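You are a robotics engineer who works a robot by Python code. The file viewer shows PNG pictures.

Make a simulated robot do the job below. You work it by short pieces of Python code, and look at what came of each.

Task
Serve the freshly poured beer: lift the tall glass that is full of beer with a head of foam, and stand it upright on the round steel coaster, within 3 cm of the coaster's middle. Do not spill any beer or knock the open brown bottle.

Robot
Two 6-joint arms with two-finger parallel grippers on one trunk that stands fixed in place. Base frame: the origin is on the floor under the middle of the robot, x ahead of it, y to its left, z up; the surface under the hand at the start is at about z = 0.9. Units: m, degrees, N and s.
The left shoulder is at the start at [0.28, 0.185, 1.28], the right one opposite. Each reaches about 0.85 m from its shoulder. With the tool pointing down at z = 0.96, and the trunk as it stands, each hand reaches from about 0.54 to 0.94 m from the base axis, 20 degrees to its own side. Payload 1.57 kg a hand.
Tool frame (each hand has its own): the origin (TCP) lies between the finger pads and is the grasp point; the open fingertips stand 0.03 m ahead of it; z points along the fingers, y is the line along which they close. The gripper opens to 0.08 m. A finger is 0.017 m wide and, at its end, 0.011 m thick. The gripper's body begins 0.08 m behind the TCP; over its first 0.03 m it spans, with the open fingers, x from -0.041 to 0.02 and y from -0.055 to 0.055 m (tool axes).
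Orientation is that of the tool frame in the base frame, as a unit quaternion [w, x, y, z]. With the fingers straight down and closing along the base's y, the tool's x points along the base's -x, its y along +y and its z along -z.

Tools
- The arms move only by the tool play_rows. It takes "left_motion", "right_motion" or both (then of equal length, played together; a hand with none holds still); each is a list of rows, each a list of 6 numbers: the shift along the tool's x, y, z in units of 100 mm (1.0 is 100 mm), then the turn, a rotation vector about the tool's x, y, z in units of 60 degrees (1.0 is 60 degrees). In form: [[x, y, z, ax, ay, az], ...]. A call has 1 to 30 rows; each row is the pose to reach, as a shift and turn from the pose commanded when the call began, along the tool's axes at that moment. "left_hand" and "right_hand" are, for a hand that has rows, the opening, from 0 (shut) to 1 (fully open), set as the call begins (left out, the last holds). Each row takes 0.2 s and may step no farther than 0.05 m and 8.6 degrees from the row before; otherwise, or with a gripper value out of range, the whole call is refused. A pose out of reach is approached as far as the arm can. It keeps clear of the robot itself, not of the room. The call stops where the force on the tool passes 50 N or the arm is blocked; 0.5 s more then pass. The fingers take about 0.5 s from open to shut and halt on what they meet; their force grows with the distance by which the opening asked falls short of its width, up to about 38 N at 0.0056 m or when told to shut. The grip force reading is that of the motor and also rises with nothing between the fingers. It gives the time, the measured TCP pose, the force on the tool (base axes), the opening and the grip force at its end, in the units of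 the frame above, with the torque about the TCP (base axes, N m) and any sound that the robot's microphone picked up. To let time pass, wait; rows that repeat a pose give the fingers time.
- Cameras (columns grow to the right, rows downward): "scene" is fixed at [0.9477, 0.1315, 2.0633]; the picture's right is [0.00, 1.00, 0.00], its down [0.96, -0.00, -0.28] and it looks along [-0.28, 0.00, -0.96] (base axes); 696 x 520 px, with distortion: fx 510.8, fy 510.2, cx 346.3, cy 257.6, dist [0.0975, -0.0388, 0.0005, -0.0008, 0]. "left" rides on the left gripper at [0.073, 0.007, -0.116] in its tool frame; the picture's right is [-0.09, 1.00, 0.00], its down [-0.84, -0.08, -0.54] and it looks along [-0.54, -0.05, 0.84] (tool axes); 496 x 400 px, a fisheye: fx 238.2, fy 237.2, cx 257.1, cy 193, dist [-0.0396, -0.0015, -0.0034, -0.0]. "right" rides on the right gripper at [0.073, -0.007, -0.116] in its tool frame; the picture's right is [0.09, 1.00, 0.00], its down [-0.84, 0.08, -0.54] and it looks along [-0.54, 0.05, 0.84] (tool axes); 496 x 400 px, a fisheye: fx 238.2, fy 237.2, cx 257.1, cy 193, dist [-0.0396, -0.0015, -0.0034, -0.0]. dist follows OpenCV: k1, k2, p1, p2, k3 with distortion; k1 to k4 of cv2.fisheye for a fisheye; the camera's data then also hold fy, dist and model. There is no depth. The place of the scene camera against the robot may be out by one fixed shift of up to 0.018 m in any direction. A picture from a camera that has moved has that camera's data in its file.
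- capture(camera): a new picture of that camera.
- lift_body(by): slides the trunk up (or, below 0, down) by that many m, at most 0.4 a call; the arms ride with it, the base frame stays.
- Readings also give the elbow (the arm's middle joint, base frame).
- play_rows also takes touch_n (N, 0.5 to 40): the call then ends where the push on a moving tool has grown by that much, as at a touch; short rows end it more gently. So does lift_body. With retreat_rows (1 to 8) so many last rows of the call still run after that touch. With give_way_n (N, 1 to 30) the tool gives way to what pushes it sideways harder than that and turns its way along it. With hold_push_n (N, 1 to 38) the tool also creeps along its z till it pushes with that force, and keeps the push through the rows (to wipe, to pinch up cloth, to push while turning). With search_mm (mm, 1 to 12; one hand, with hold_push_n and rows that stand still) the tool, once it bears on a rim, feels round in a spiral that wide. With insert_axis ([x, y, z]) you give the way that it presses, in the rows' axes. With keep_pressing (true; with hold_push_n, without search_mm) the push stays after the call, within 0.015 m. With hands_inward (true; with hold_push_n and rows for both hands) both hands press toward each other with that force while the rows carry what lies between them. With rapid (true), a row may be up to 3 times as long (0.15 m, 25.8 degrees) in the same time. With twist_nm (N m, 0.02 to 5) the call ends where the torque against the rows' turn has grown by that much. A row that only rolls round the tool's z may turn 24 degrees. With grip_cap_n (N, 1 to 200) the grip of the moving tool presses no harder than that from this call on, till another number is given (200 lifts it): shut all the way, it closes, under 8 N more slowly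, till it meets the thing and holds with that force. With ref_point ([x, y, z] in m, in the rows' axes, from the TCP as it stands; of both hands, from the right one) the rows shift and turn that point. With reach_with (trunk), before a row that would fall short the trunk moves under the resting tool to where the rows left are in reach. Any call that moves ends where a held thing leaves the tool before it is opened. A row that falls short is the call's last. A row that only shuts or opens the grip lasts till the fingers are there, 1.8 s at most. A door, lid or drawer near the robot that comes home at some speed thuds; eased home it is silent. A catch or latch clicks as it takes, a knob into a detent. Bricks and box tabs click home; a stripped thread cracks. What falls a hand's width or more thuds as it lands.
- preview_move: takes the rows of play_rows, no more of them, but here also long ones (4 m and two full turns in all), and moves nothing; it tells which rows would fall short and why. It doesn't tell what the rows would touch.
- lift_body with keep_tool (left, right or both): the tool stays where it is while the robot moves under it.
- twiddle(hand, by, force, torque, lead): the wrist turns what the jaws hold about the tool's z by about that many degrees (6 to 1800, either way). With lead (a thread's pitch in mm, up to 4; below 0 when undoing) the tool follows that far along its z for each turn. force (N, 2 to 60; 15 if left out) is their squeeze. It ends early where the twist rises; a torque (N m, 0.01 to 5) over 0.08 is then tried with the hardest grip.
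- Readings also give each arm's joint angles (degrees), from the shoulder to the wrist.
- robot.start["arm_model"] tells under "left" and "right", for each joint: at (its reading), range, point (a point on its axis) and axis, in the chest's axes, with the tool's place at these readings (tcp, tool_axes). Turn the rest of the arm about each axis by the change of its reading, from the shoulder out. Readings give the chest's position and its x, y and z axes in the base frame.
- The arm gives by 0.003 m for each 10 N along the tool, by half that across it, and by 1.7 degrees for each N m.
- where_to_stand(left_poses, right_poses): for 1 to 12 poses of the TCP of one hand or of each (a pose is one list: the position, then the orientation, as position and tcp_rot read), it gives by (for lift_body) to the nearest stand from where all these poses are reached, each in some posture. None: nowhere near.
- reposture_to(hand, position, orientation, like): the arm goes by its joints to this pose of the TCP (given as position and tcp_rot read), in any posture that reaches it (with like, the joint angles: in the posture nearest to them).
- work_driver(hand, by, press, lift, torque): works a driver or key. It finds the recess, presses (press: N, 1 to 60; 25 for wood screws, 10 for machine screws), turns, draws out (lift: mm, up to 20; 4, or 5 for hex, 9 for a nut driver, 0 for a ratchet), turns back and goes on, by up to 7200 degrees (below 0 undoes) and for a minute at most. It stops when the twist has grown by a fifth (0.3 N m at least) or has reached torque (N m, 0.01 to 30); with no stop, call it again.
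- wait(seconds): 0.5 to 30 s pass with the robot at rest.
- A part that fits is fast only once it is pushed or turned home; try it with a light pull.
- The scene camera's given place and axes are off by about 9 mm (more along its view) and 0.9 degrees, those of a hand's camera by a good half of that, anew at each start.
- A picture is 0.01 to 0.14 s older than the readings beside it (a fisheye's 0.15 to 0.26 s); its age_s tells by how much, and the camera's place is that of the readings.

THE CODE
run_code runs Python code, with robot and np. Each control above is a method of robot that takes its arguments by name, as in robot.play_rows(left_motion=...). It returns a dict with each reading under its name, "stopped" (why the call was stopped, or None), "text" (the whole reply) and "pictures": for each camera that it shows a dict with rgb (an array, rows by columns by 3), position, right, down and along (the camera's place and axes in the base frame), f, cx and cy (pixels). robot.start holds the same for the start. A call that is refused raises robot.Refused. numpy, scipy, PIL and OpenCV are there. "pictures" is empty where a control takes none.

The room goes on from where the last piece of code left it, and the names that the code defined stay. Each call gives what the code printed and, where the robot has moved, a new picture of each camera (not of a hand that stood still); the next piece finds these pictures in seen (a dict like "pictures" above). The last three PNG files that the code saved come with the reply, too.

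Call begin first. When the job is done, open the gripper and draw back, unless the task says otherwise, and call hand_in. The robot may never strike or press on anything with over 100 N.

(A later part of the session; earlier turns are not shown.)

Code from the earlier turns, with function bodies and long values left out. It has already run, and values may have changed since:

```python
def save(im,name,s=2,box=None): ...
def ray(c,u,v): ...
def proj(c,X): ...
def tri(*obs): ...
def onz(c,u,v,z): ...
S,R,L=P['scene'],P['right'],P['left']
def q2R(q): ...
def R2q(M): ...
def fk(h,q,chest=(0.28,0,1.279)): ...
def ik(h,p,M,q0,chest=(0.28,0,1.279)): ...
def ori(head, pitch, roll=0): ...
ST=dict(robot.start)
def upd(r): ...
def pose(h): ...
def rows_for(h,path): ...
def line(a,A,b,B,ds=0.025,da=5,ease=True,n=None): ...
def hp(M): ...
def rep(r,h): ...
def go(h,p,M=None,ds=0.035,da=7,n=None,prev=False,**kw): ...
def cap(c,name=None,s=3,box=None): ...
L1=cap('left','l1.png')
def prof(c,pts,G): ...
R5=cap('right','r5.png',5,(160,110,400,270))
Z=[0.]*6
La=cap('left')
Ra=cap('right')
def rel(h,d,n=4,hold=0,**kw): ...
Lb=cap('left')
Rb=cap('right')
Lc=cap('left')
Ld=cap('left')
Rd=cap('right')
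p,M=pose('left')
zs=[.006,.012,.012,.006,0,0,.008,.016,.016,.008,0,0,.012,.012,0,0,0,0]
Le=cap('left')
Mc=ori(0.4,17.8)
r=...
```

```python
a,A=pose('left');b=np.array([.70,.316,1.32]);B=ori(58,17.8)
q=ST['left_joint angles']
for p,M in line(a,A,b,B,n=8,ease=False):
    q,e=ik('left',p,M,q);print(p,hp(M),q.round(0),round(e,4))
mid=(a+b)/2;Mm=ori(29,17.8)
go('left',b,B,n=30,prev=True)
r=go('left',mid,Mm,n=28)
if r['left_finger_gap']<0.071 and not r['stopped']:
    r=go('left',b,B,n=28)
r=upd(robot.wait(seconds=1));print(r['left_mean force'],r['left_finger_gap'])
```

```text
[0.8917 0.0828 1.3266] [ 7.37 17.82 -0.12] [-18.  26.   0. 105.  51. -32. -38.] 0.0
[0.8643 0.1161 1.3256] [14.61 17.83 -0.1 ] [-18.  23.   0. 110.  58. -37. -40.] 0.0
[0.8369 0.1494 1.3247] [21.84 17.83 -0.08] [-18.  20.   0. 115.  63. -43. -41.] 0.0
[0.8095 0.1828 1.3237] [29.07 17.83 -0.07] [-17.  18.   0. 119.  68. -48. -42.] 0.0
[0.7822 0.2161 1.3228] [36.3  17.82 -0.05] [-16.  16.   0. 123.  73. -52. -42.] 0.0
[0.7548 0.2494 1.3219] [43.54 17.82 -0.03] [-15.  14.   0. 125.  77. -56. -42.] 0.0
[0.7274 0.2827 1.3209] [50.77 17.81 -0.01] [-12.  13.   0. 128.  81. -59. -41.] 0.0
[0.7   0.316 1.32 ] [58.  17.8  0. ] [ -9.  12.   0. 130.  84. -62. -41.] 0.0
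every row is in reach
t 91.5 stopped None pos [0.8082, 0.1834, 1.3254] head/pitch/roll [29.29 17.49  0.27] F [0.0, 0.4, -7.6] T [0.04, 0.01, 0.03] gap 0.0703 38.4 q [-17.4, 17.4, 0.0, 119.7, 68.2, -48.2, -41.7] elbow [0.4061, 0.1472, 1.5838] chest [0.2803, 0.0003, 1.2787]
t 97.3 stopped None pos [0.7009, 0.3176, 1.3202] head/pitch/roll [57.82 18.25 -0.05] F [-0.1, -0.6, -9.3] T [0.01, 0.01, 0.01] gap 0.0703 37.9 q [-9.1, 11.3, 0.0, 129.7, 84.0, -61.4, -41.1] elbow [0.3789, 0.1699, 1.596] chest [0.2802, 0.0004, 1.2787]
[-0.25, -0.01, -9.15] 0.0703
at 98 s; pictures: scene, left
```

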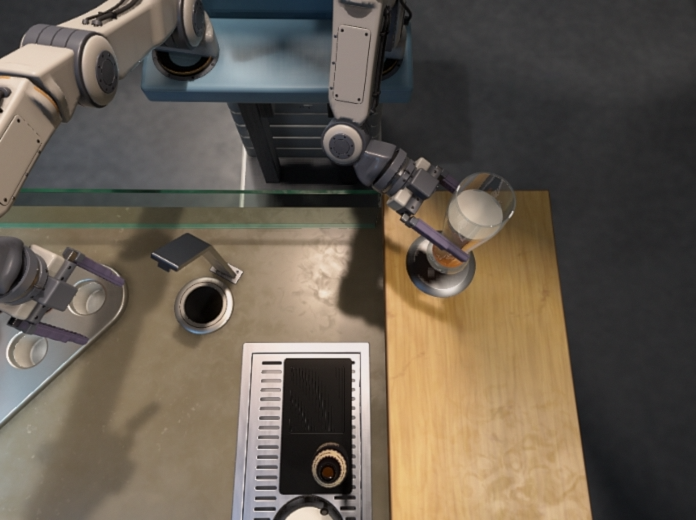

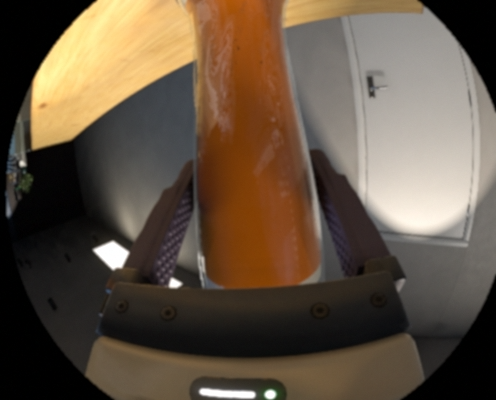

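```python
q,e=ik('right',np.array([.80,0.0,1.27]),ori(102,55),ST['right_joint angles']);print(q,e)
go('right',(.80,0.0,1.27),ori(102,55),prev=True)
if e<0.002:
    r=go('right',(.80,0.0,1.27),ori(102,55));robot.wait(seconds=0.5)
    Rg=cap('right','r.png',3);Sg=cap('scene','s.png',5,(380,150,560,320))
    print(ST['left_finger_gap'],ST['left_position'])
```

```text
[  -6.1461   45.2115    0.       57.823    35.1124   82.6631 -102.2686] 1.7728522308771567e-09
every row is in reach
t 101.1 stopped None pos [0.8008, 0.0002, 1.2701] head/pitch/roll [101.97  55.15   0.13] F [0.5, 0.5, 1.5] T [0.05, -0.02, 0.01] gap 0.0798 0.0 q [-6.2, 45.2, 0.0, 57.9, 35.1, 82.6, -102.0] elbow [0.5361, -0.1619, 1.4858] chest [0.2803, 0.0003, 1.2787]
0.0703 [0.701, 0.3175, 1.3201]
at 102 s; pictures: scene, right, r.png, s.png
```

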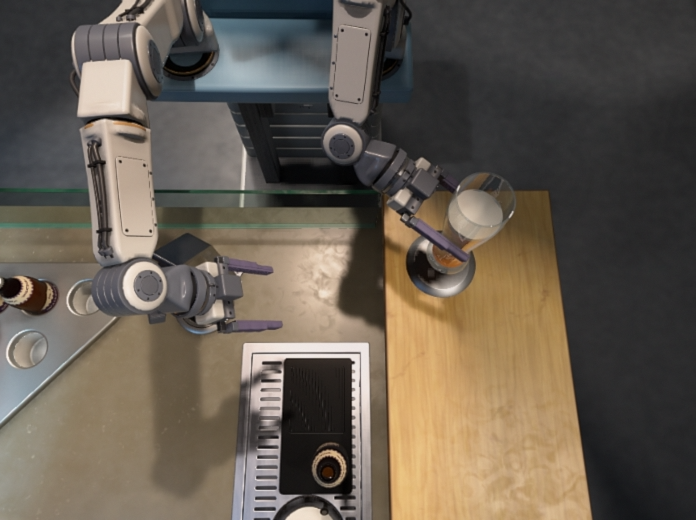

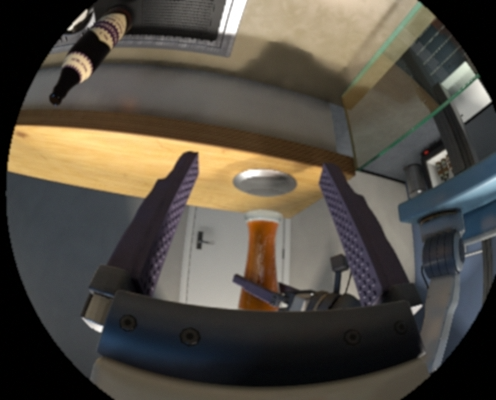

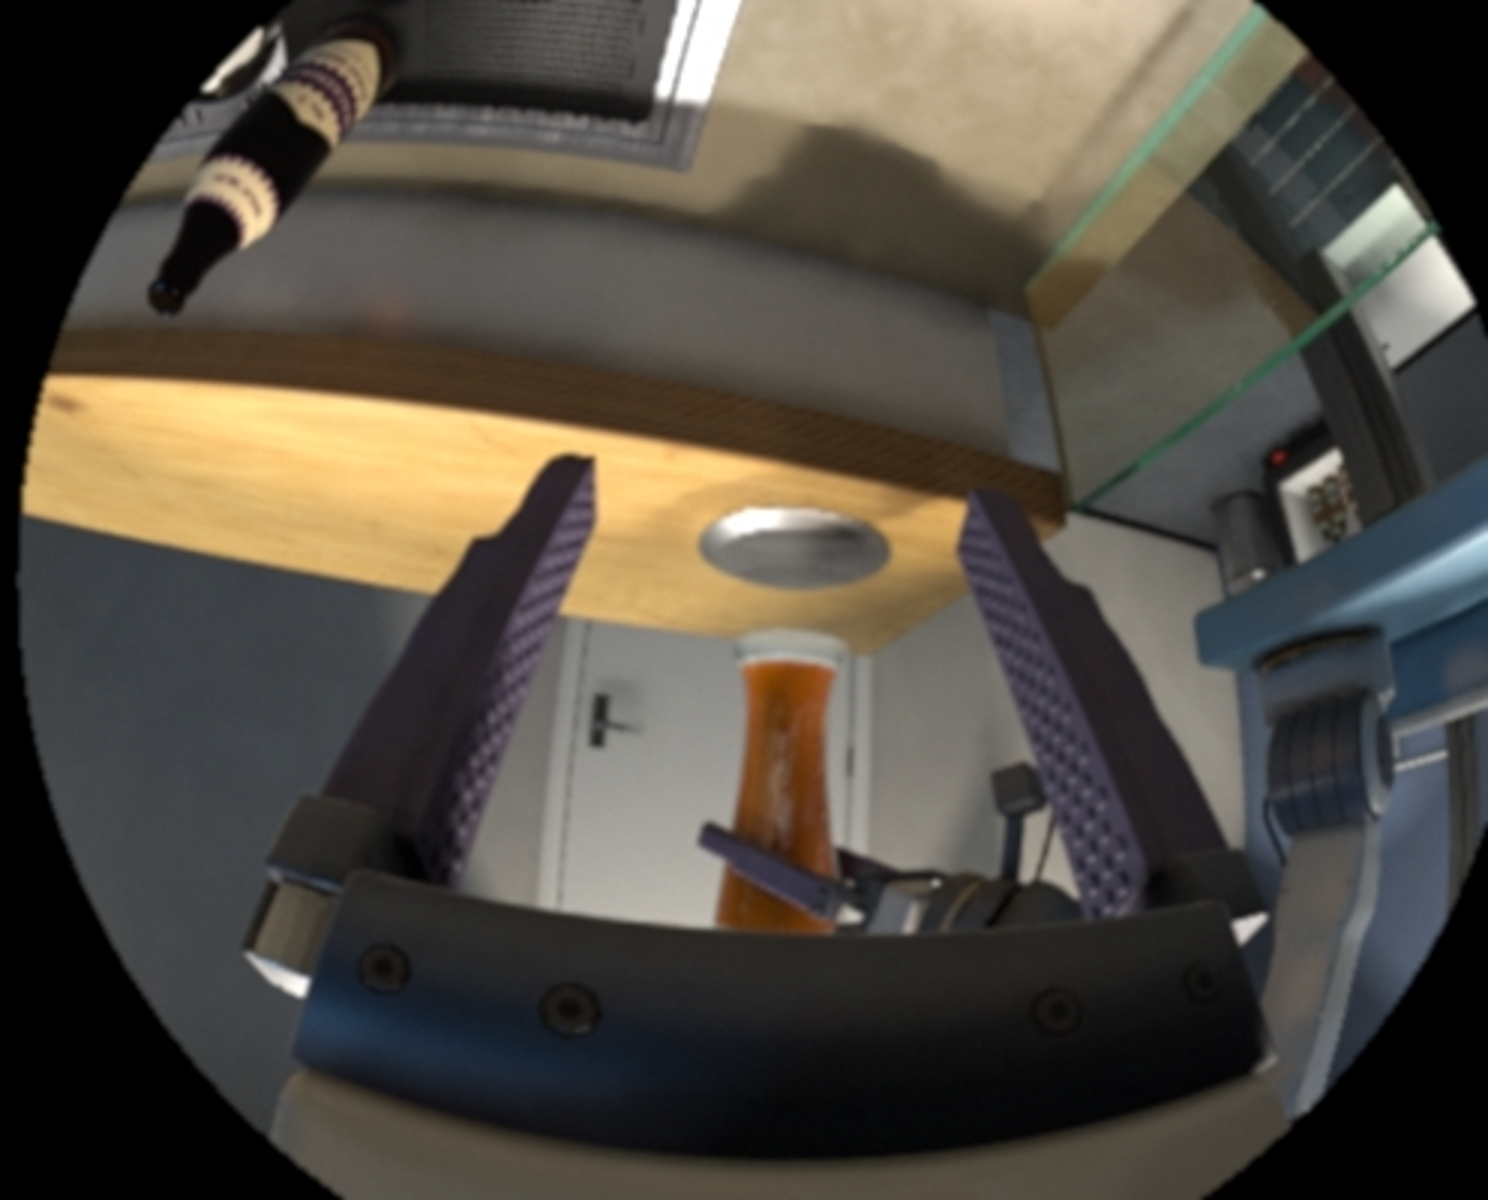

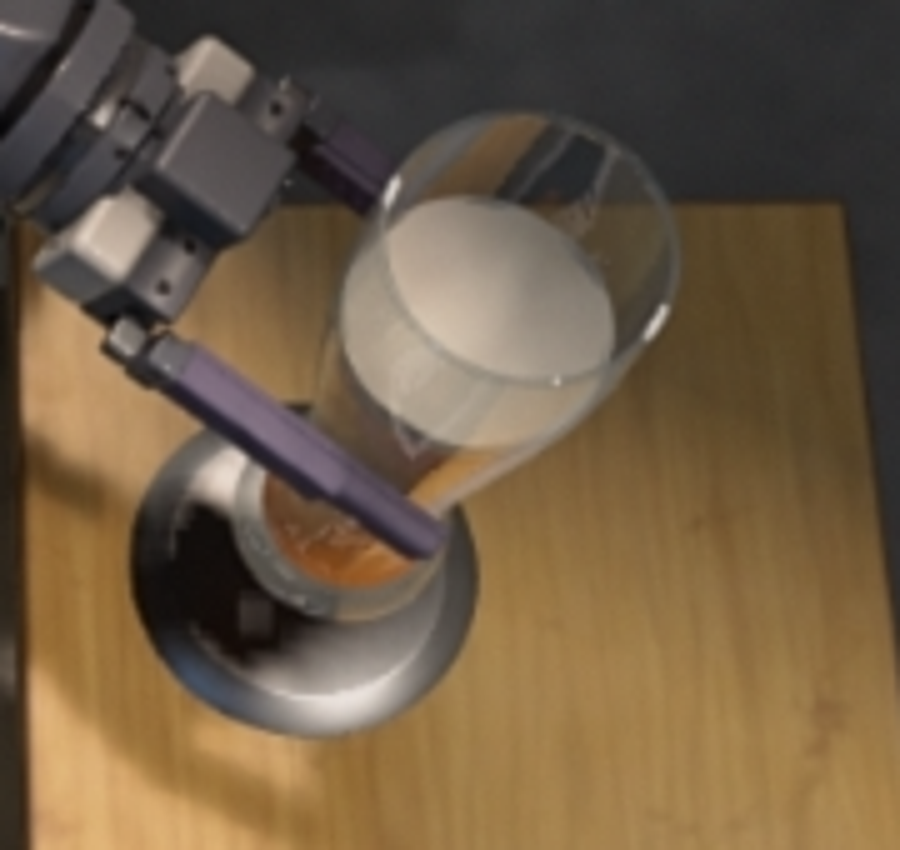

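```python
C=tri((Rg,795/3,547/3),(Sg,441,264));Bs=tri((Rg,790/3,648/3),(Sg,380+338/5,150+520/5));T=tri((Rg,795/3,547/3),(R,1287/3,530/3),(L1,767/3,337/3))
print(C,Bs,T)
r=go('left',(.701,.317,1.283),ori(58,17.8),n=12,touch_n=4)
robot.wait(seconds=0.5)
Rh=cap('right','r.png',7,(200,150,330,300));Sh=cap('scene','s.png',5,(380,150,560,320))
```

```text
(array([0.6901, 0.3163, 1.1124]), [0.0096, 0.0096]) (array([0.6919, 0.3147, 1.1879]), [0.0088, 0.0088]) (array([0.6995, 0.3181, 1.1155]), [0.0049, 0.0061, 0.0025])
t 104.6 stopped None pos [0.7013, 0.3157, 1.2823] head/pitch/roll [58.06 17.62  0.1 ] F [-0.4, -0.1, -9.5] T [-0.02, 0.03, 0.01] gap 0.0703 38.1 q [-9.5, 17.3, 0.0, 132.0, 79.9, -63.6, -31.9] elbow [0.41, 0.1645, 1.583] chest [0.2803, 0.0004, 1.2787]
at 105 s; pictures: scene, left, r.png, s.png
```

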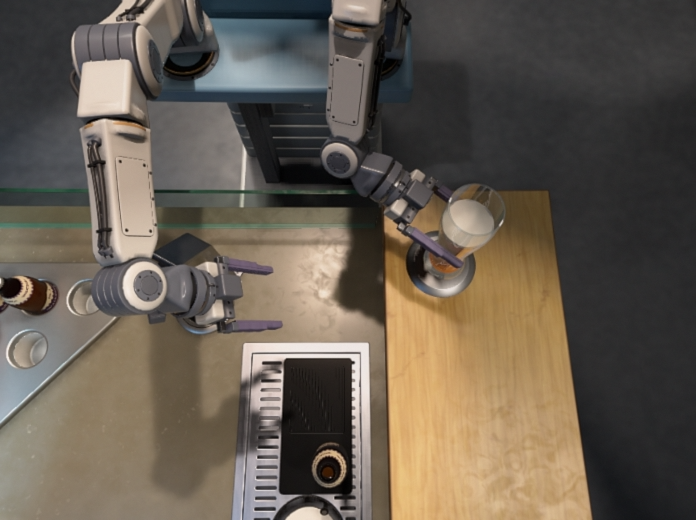

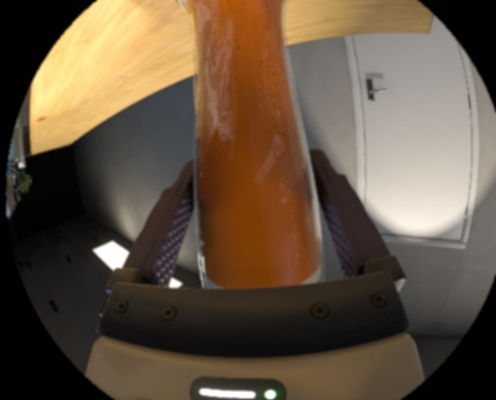

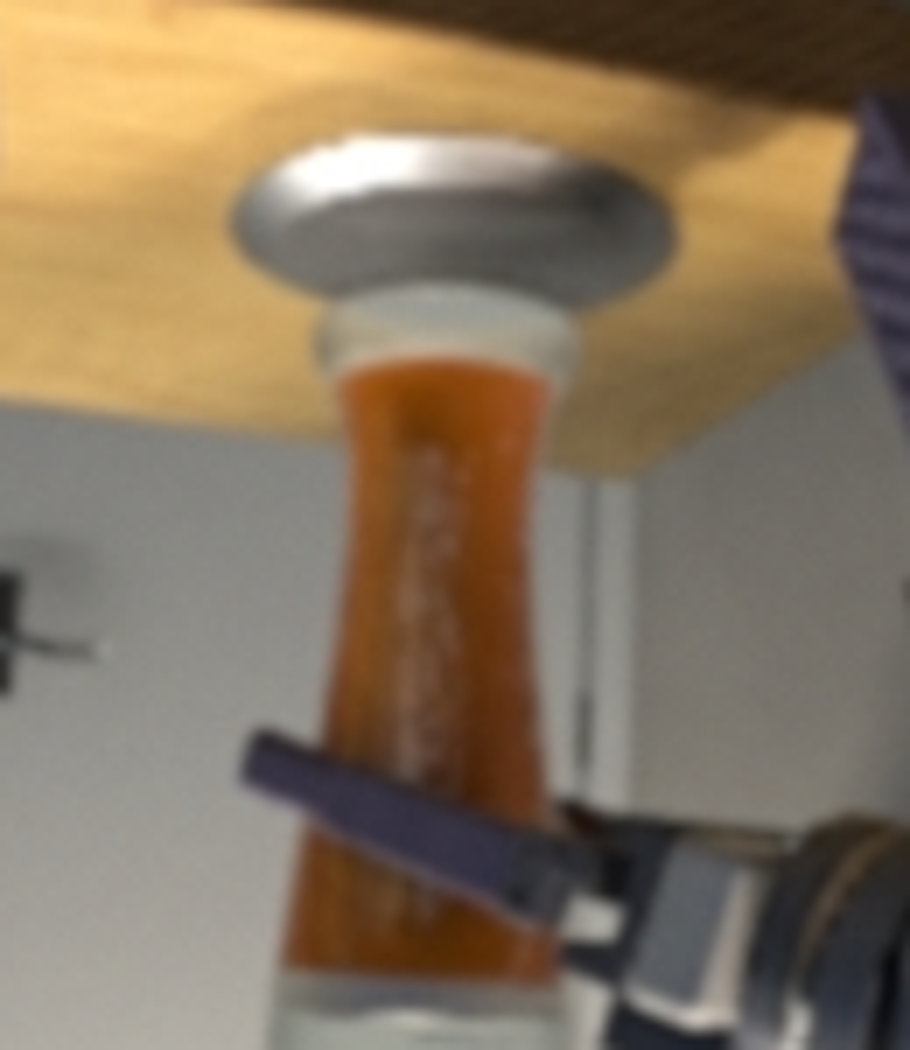

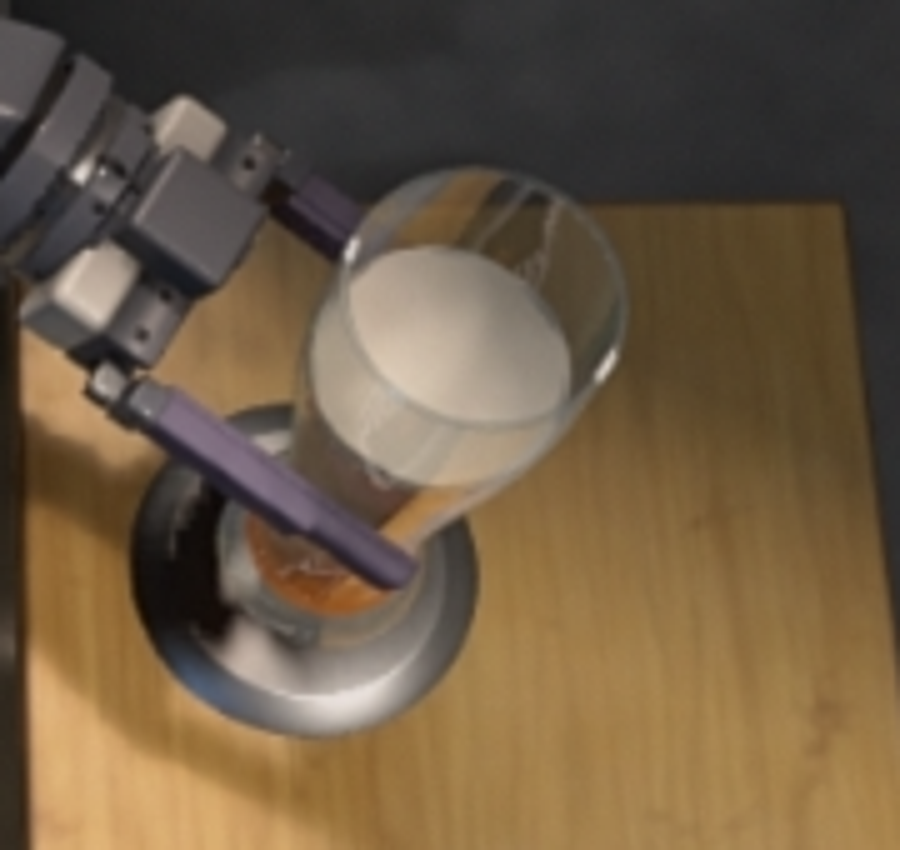

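```python
p,M=pose('left')
path=line(p,M,np.array([.701,.317,1.238]),ori(58,17.8),ease=False,n=30)
r=upd(robot.play_rows(left_motion=rows_for('left',path),touch_n=4));rep(r,'left')
r=upd(robot.wait(seconds=1));print(r['left_mean force'],r['left_finger_gap'],r['left_position'])
Ri=cap('right','r.png',7,(200,150,330,300));Si=cap('scene','s.png',5,(380,150,560,320))
```

```text
t 109.1 stopped stopped in row 17 (left hand): the force on the tool changed by as much as was asked; the commanded pose now lies on the row's line, as far along as the tool got pos [0.6999, 0.3172, 1.2618] head/pitch/roll [58.26 17.69  0.17] F [0.1, -0.5, -6.7] T [-0.07, 0.03, 0.01] gap 0.0703 38.6 q [-9.4, 20.4, 0.0, 133.0, 78.0, -64.3, -27.5] elbow [0.4255, 0.1595, 1.5761] chest [0.2802, 0.0003, 1.2786]
[-0.21, 0.06, -7.17] 0.0703 [0.6997, 0.3155, 1.2633]
at 110 s; pictures: scene, left, r.png, s.png
```

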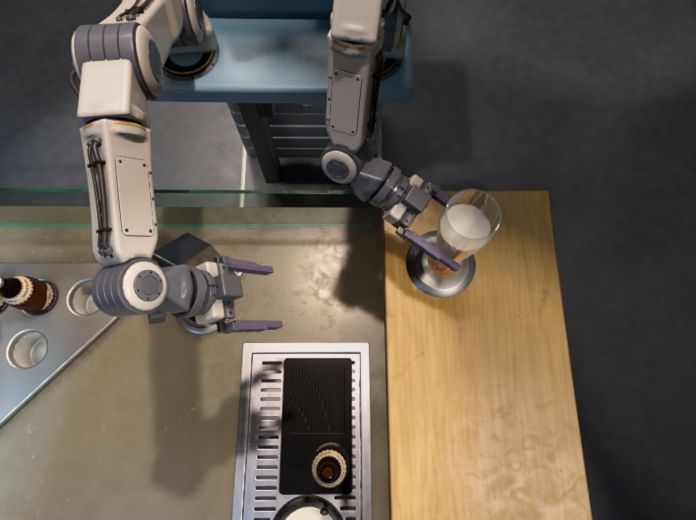

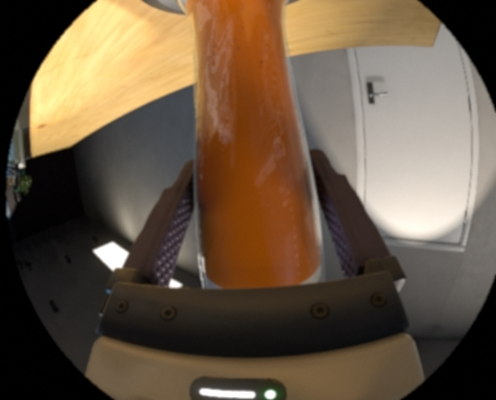

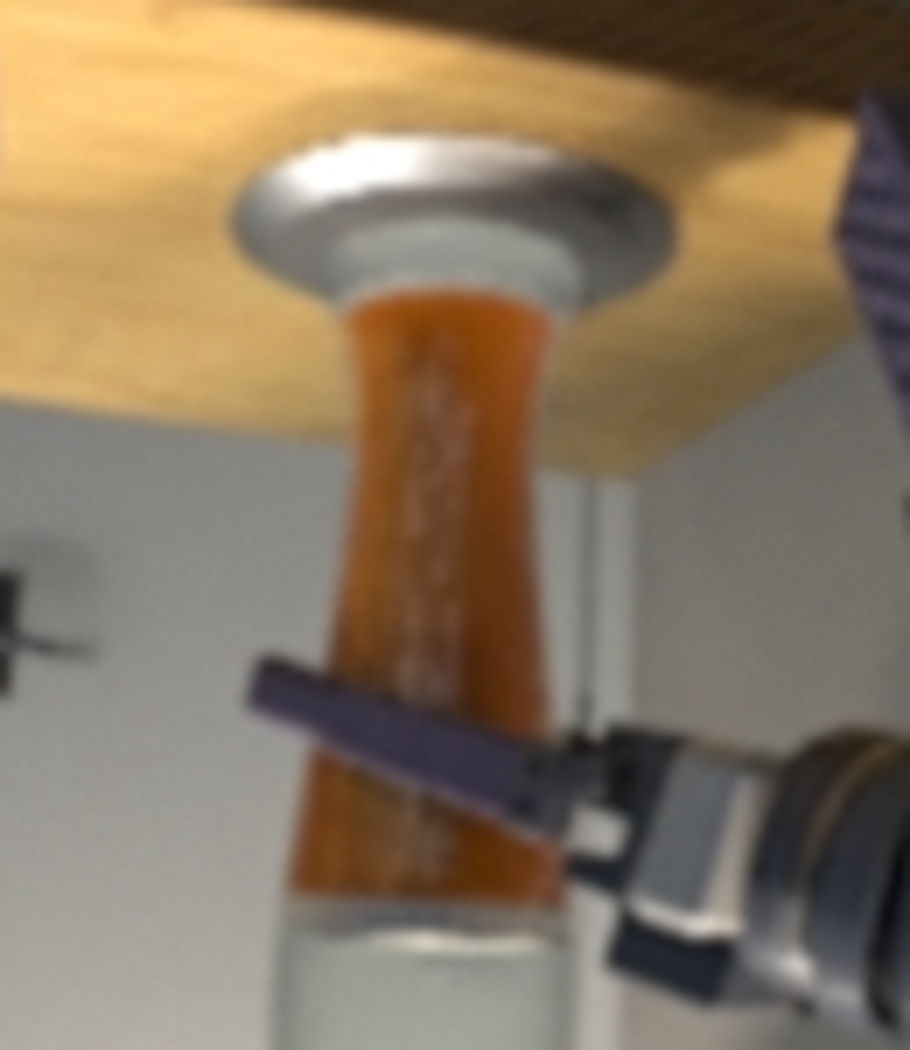

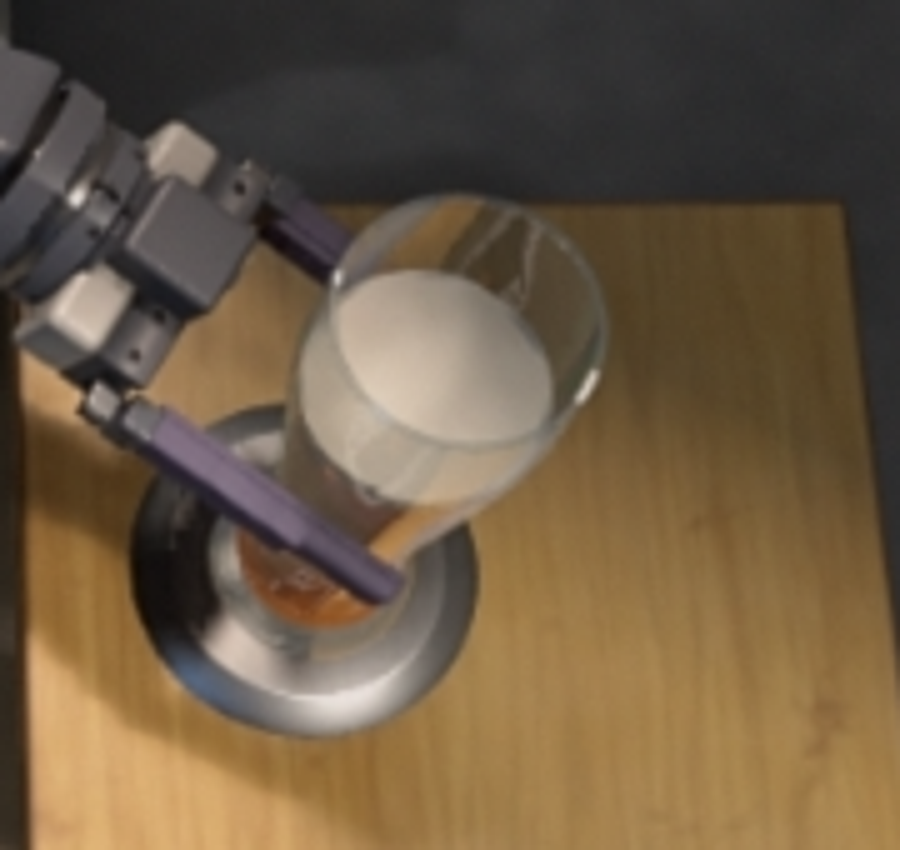

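```python
for i in range(6):
    r=rel('left',(0,0,-.001),n=3,hold=3)
    r=upd(robot.wait(seconds=0.8));print(r['left_mean force'],r['left_position'])
    if r['left_mean force'][2]>-2.5: break
```

```text
t 111.3 stopped None pos [0.6993, 0.3157, 1.2634] head/pitch/roll [58.21 17.49 -0.13] F [1.6, 0.5, -4.1] T [0.01, 0.04, 0.0] gap 0.0703 37.8 q [-9.5, 20.5, 0.0, 133.0, 77.8, -64.4, -27.1] elbow [0.4278, 0.1625, 1.573] chest [0.2801, 0.0003, 1.2787]
[1.14, 0.09, -3.64] [0.6993, 0.3157, 1.2634]
t 113.4 stopped None pos [0.6994, 0.3162, 1.2619] head/pitch/roll [58.03 17.56 -0.12] F [2.0, -1.5, 0.9] T [-0.05, 0.1, 0.0] gap 0.0703 38.2 q [-9.4, 20.5, 0.0, 133.0, 77.8, -64.4, -27.1] elbow [0.4278, 0.1625, 1.573] chest [0.28, 0.0002, 1.2788]
[1.92, 0.06, 1.88] [0.6993, 0.3162, 1.2619]
at 114 s; pictures: scene
```

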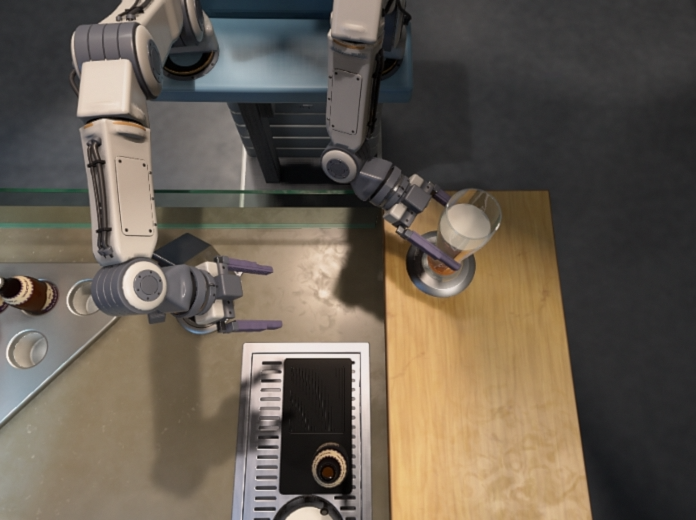

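```python
r=upd(robot.play_rows(left_motion=[Z]*5,left_hand=0.93));rep(r,'left')
r=upd(robot.play_rows(left_motion=[Z]*5,left_hand=1.0));rep(r,'left')
r=upd(robot.wait(seconds=1));print(r['left_mean force'],r['left_finger_gap'],r['left_position'])
Lj=cap('left','l.png',2);Rj=cap('right','r.png',6,(200,150,330,300))
p,M=pose('left');hd=np.array([np.cos(np.radians(58)),np.sin(np.radians(58)),0])
for d in (.05,.10,.13):
    print(ik('left',p-d*hd,M,ST['left_joint angles']))
go('left',p-.11*hd,prev=True)
```

```text
t 117.4 stopped None pos [0.6993, 0.3178, 1.2615] head/pitch/roll [58.   17.64 -0.26] F [-0.2, -0.3, 0.0] T [0.0, 0.01, 0.02] gap 0.0748 0.0 q [-9.3, 20.5, 0.0, 133.0, 77.7, -64.2, -26.9] elbow [0.4278, 0.1625, 1.573] chest [0.2799, 0.0002, 1.2788]
t 118.8 stopped None pos [0.6994, 0.3178, 1.2613] head/pitch/roll [58.11 17.75 -0.27] F [0.4, 0.6, 0.7] T [0.0, -0.01, -0.03] gap 0.0796 0.0 q [-9.3, 20.5, 0.0, 133.0, 77.6, -64.2, -26.8] elbow [0.4274, 0.1623, 1.5753] chest [0.2799, 0.0002, 1.2788]
[0.04, -0.14, 0.0] 0.0796 [0.6994, 0.3178, 1.2614]
(array([-18.1022,  18.7082,   0.    , 136.2675,  85.2667, -68.1391, -25.9929]), np.float64(1.536294780977732e-13))
(array([-27.8532,  17.8477,   0.    , 137.8937,  93.8699, -72.2058, -25.215 ]), np.float64(3.2116625406810417e-10))
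(array([-33.8589,  17.7827,   0.    , 138.0162,  99.2468, -74.6467, -24.8623]), np.float64(6.922746023237728e-09))
every row is in reach
at 120 s; pictures: scene, left, l.png, r.png
```

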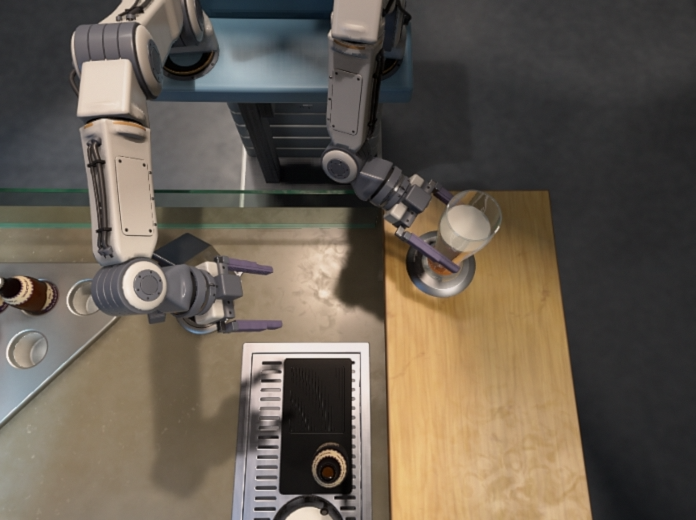

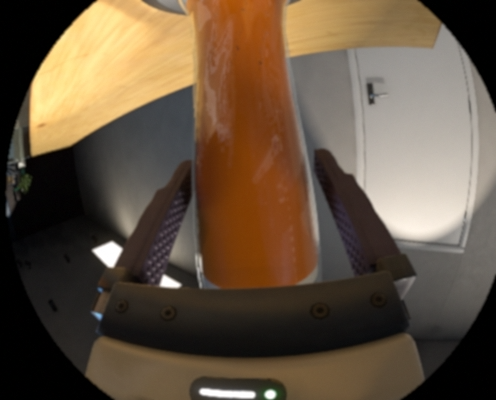

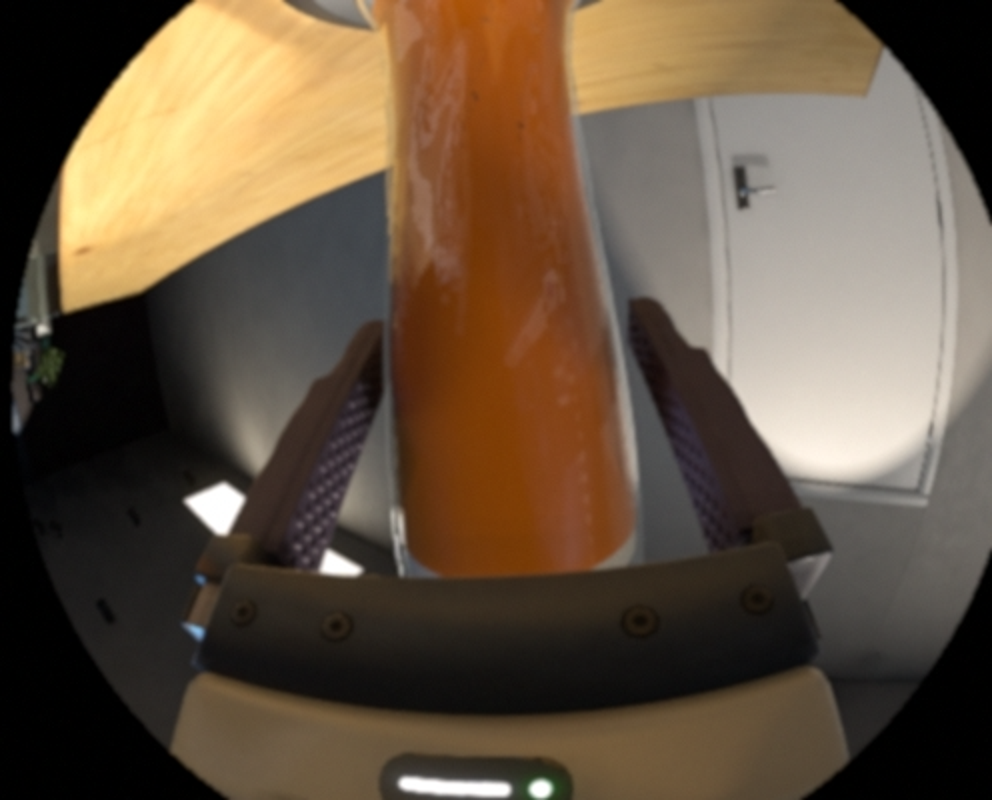

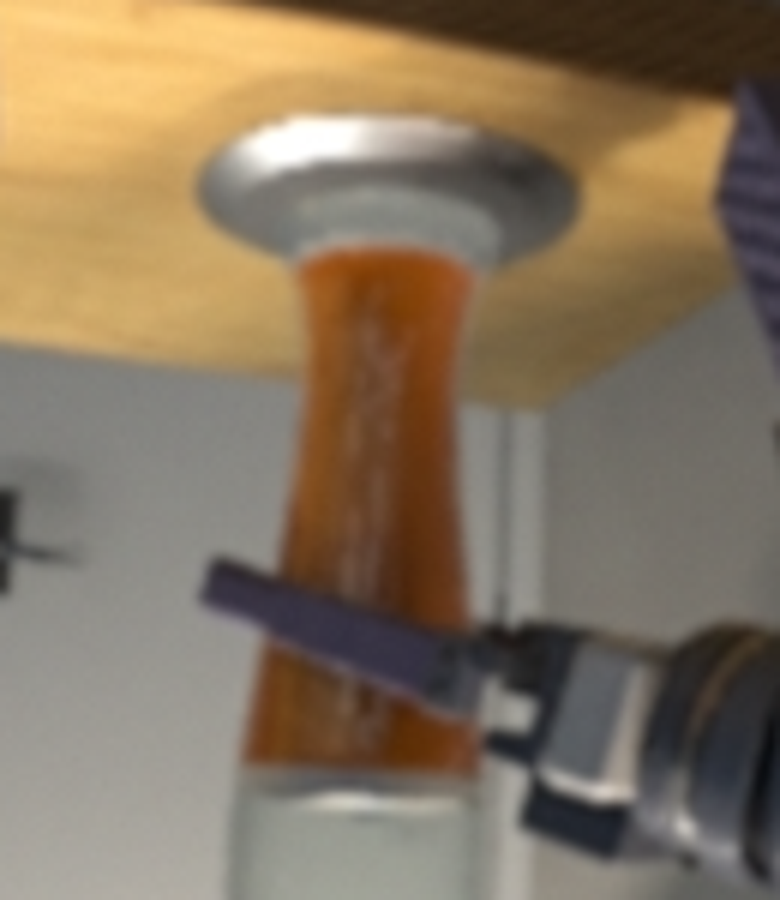

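```python
r=go('left',p-.06*hd,n=16,touch_n=3)
if not r['stopped']:
    r=go('left',p-.15*hd+[0,0,.02],n=14)
r=upd(robot.wait(seconds=2));print(r['left_mean force'])
Lk=cap('left','l.png',2.5);Rk=cap('right','r.png',2.5);Sk=cap('scene')
save(np.hstack([S['rgb'][160:520,230:540],Sk['rgb'][160:520,230:540]]),'s.png',2.5)
```

```text
t 123.4 stopped None pos [0.6681, 0.2668, 1.2594] head/pitch/roll [58.11 17.75 -0.27] F [-0.1, 0.5, -0.1] T [0.0, 0.0, 0.01] gap 0.0796 0.0 q [-20.2, 19.1, 0.0, 136.7, 86.8, -69.1, -25.2] elbow [0.4124, 0.1366, 1.58] chest [0.2799, 0.0002, 1.2788]
t 126.6 stopped None pos [0.6197, 0.1894, 1.2821] head/pitch/roll [57.92 17.68 -0.34] F [0.0, 0.1, -0.1] T [0.03, 0.0, 0.07] gap 0.0796 0.1 q [-38.1, 14.5, 0.0, 136.8, 104.0, -77.5, -29.0] elbow [0.3722, 0.1132, 1.5889] chest [0.2799, 0.0002, 1.2788]
[0.06, -0.17, -0.02]
at 129 s; pictures: scene, left, l.png, r.png, s.png
```

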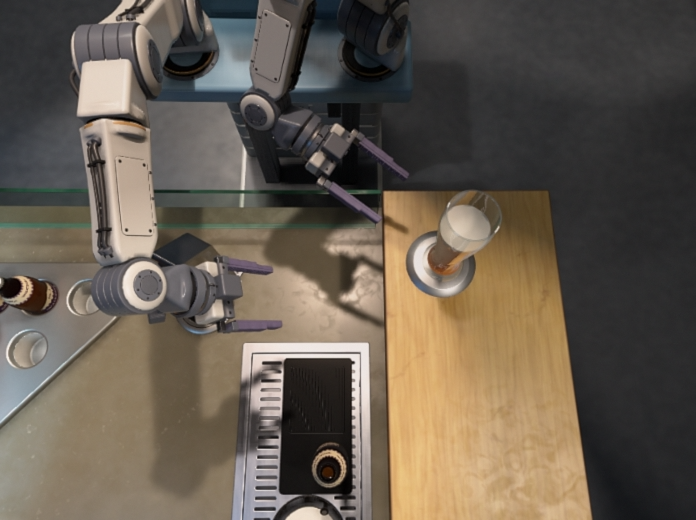

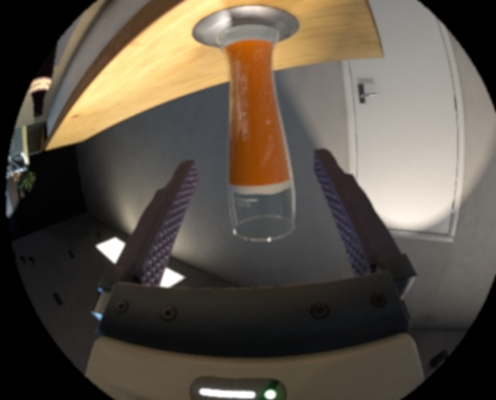

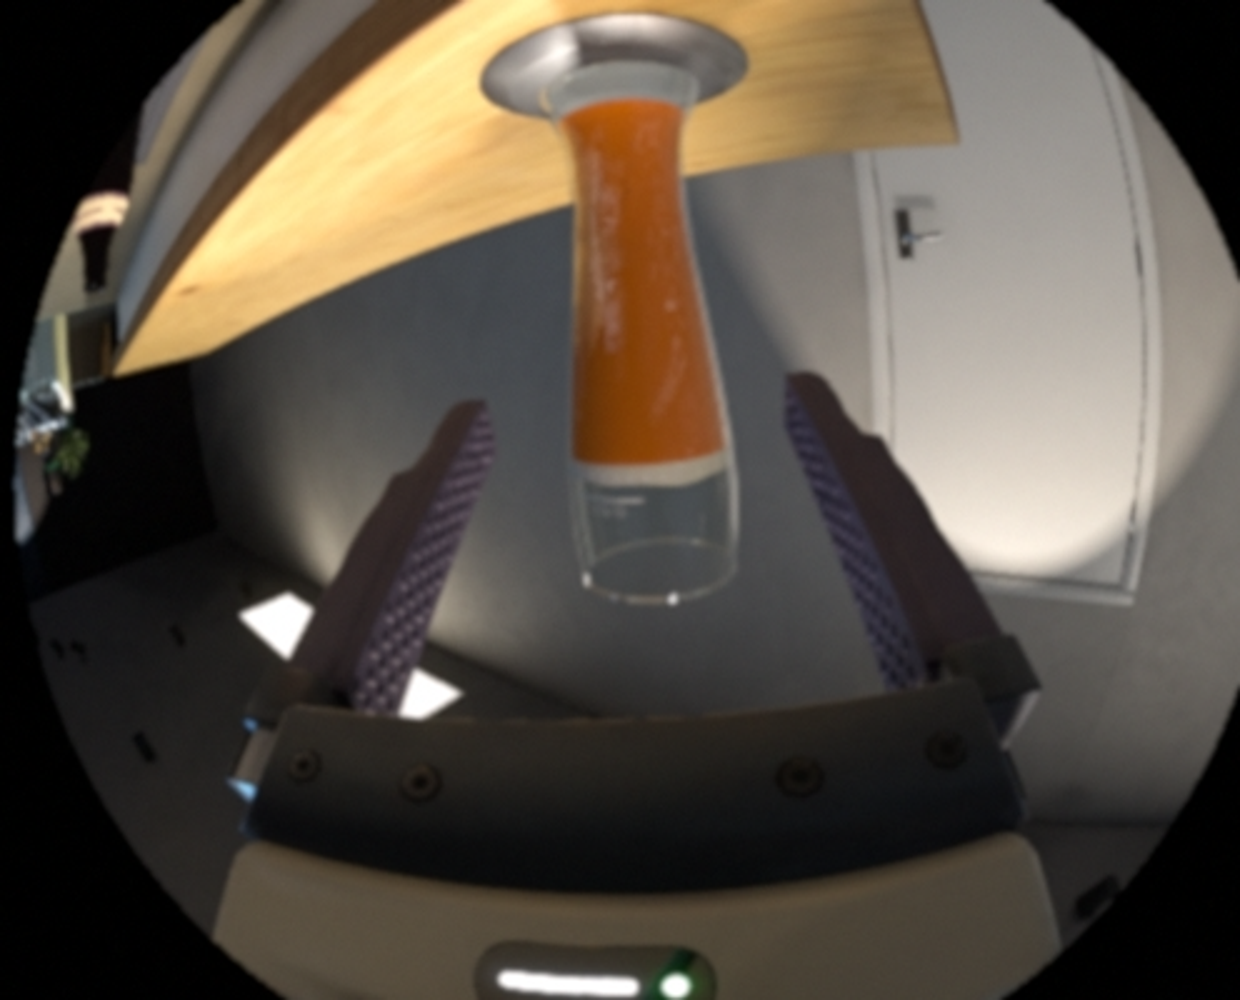

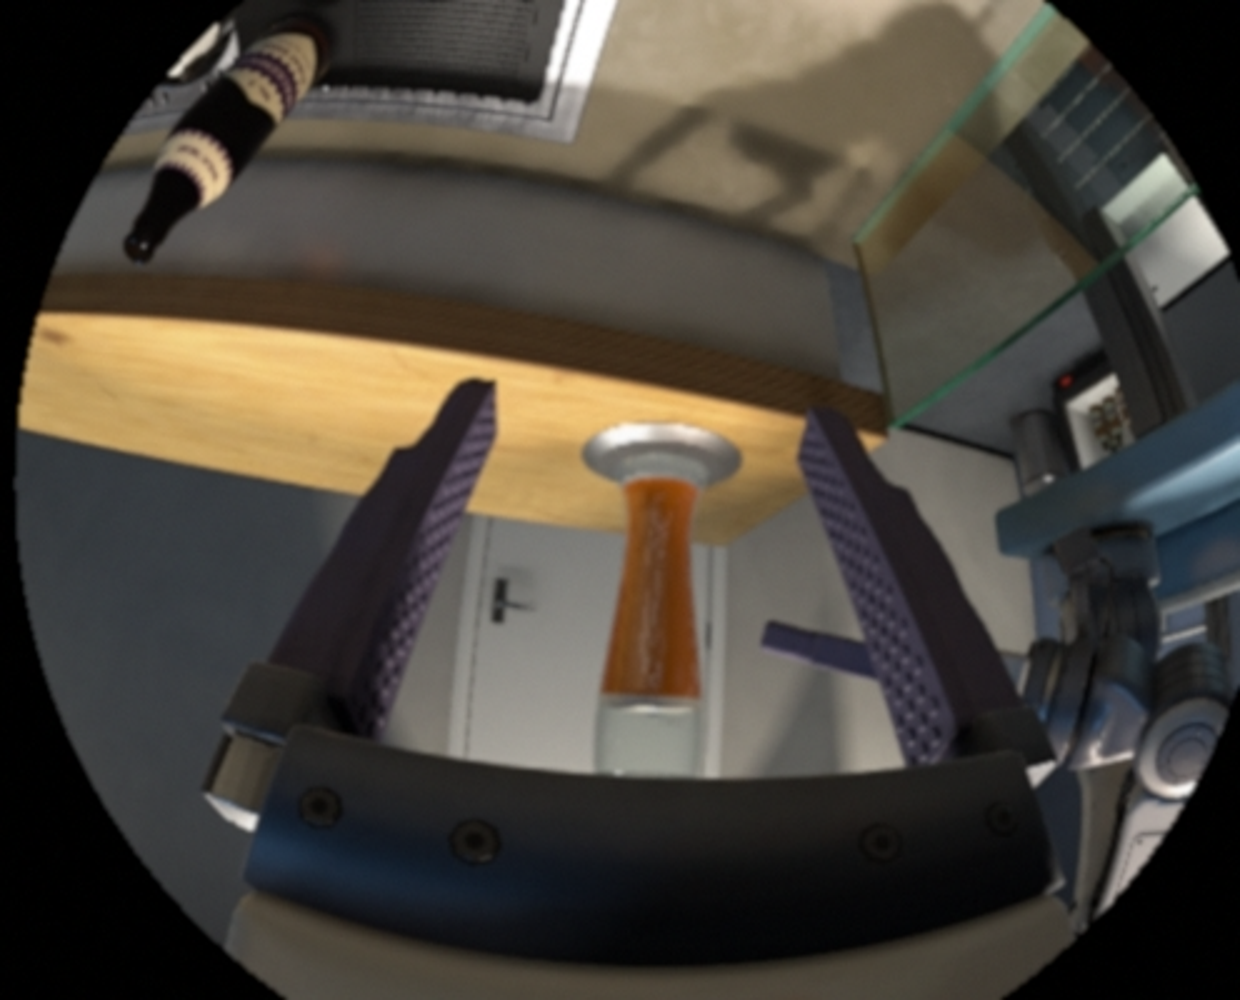

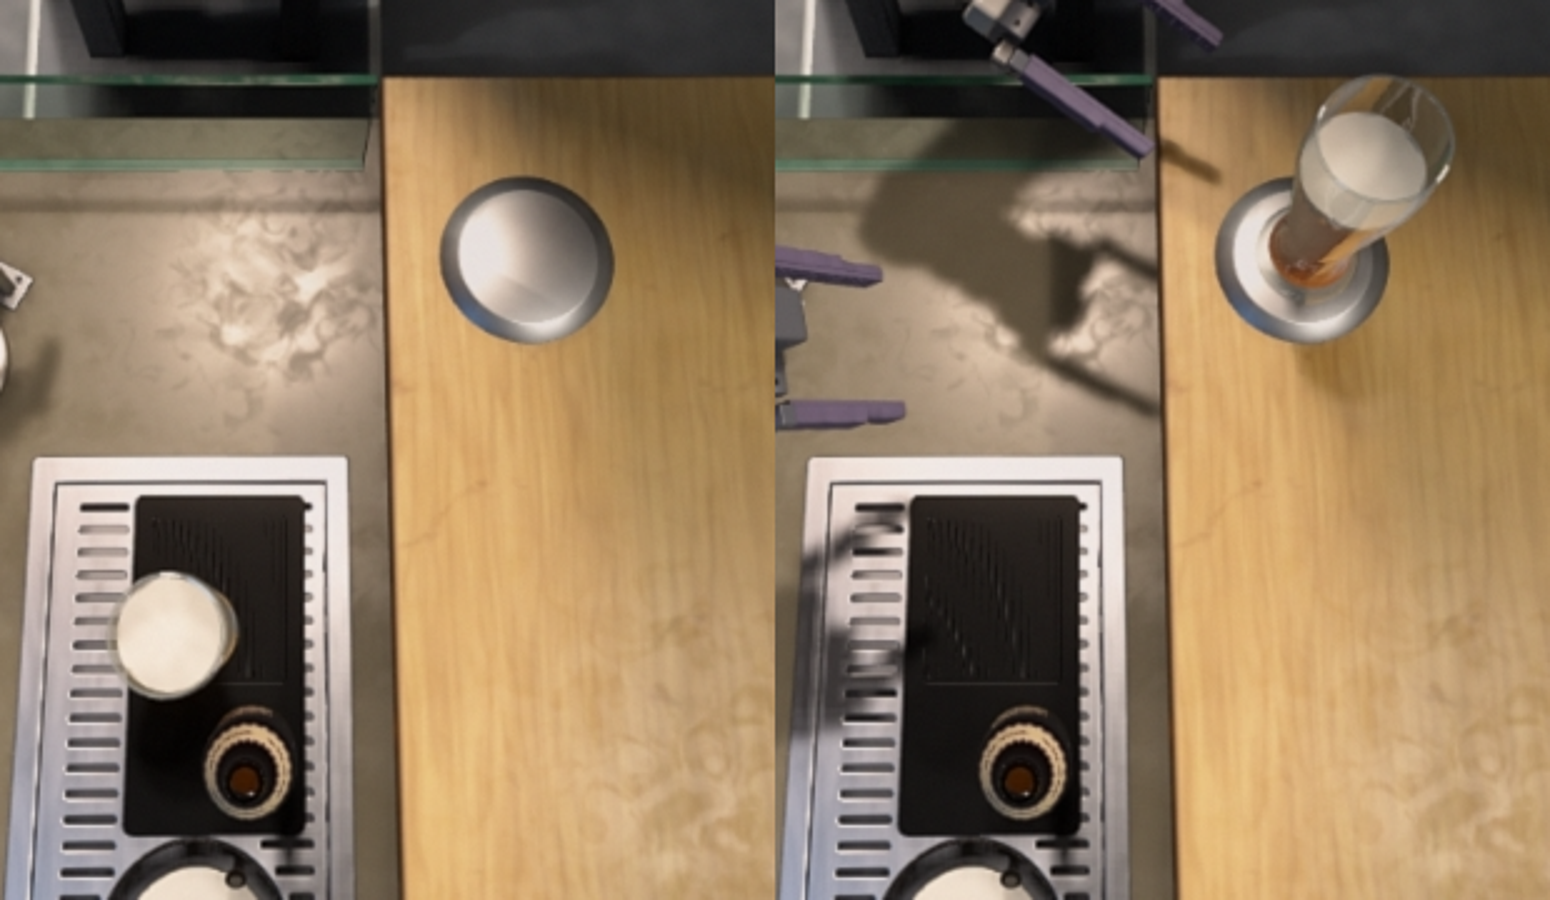

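Request:
hand_in()

```text
Handed in.
```

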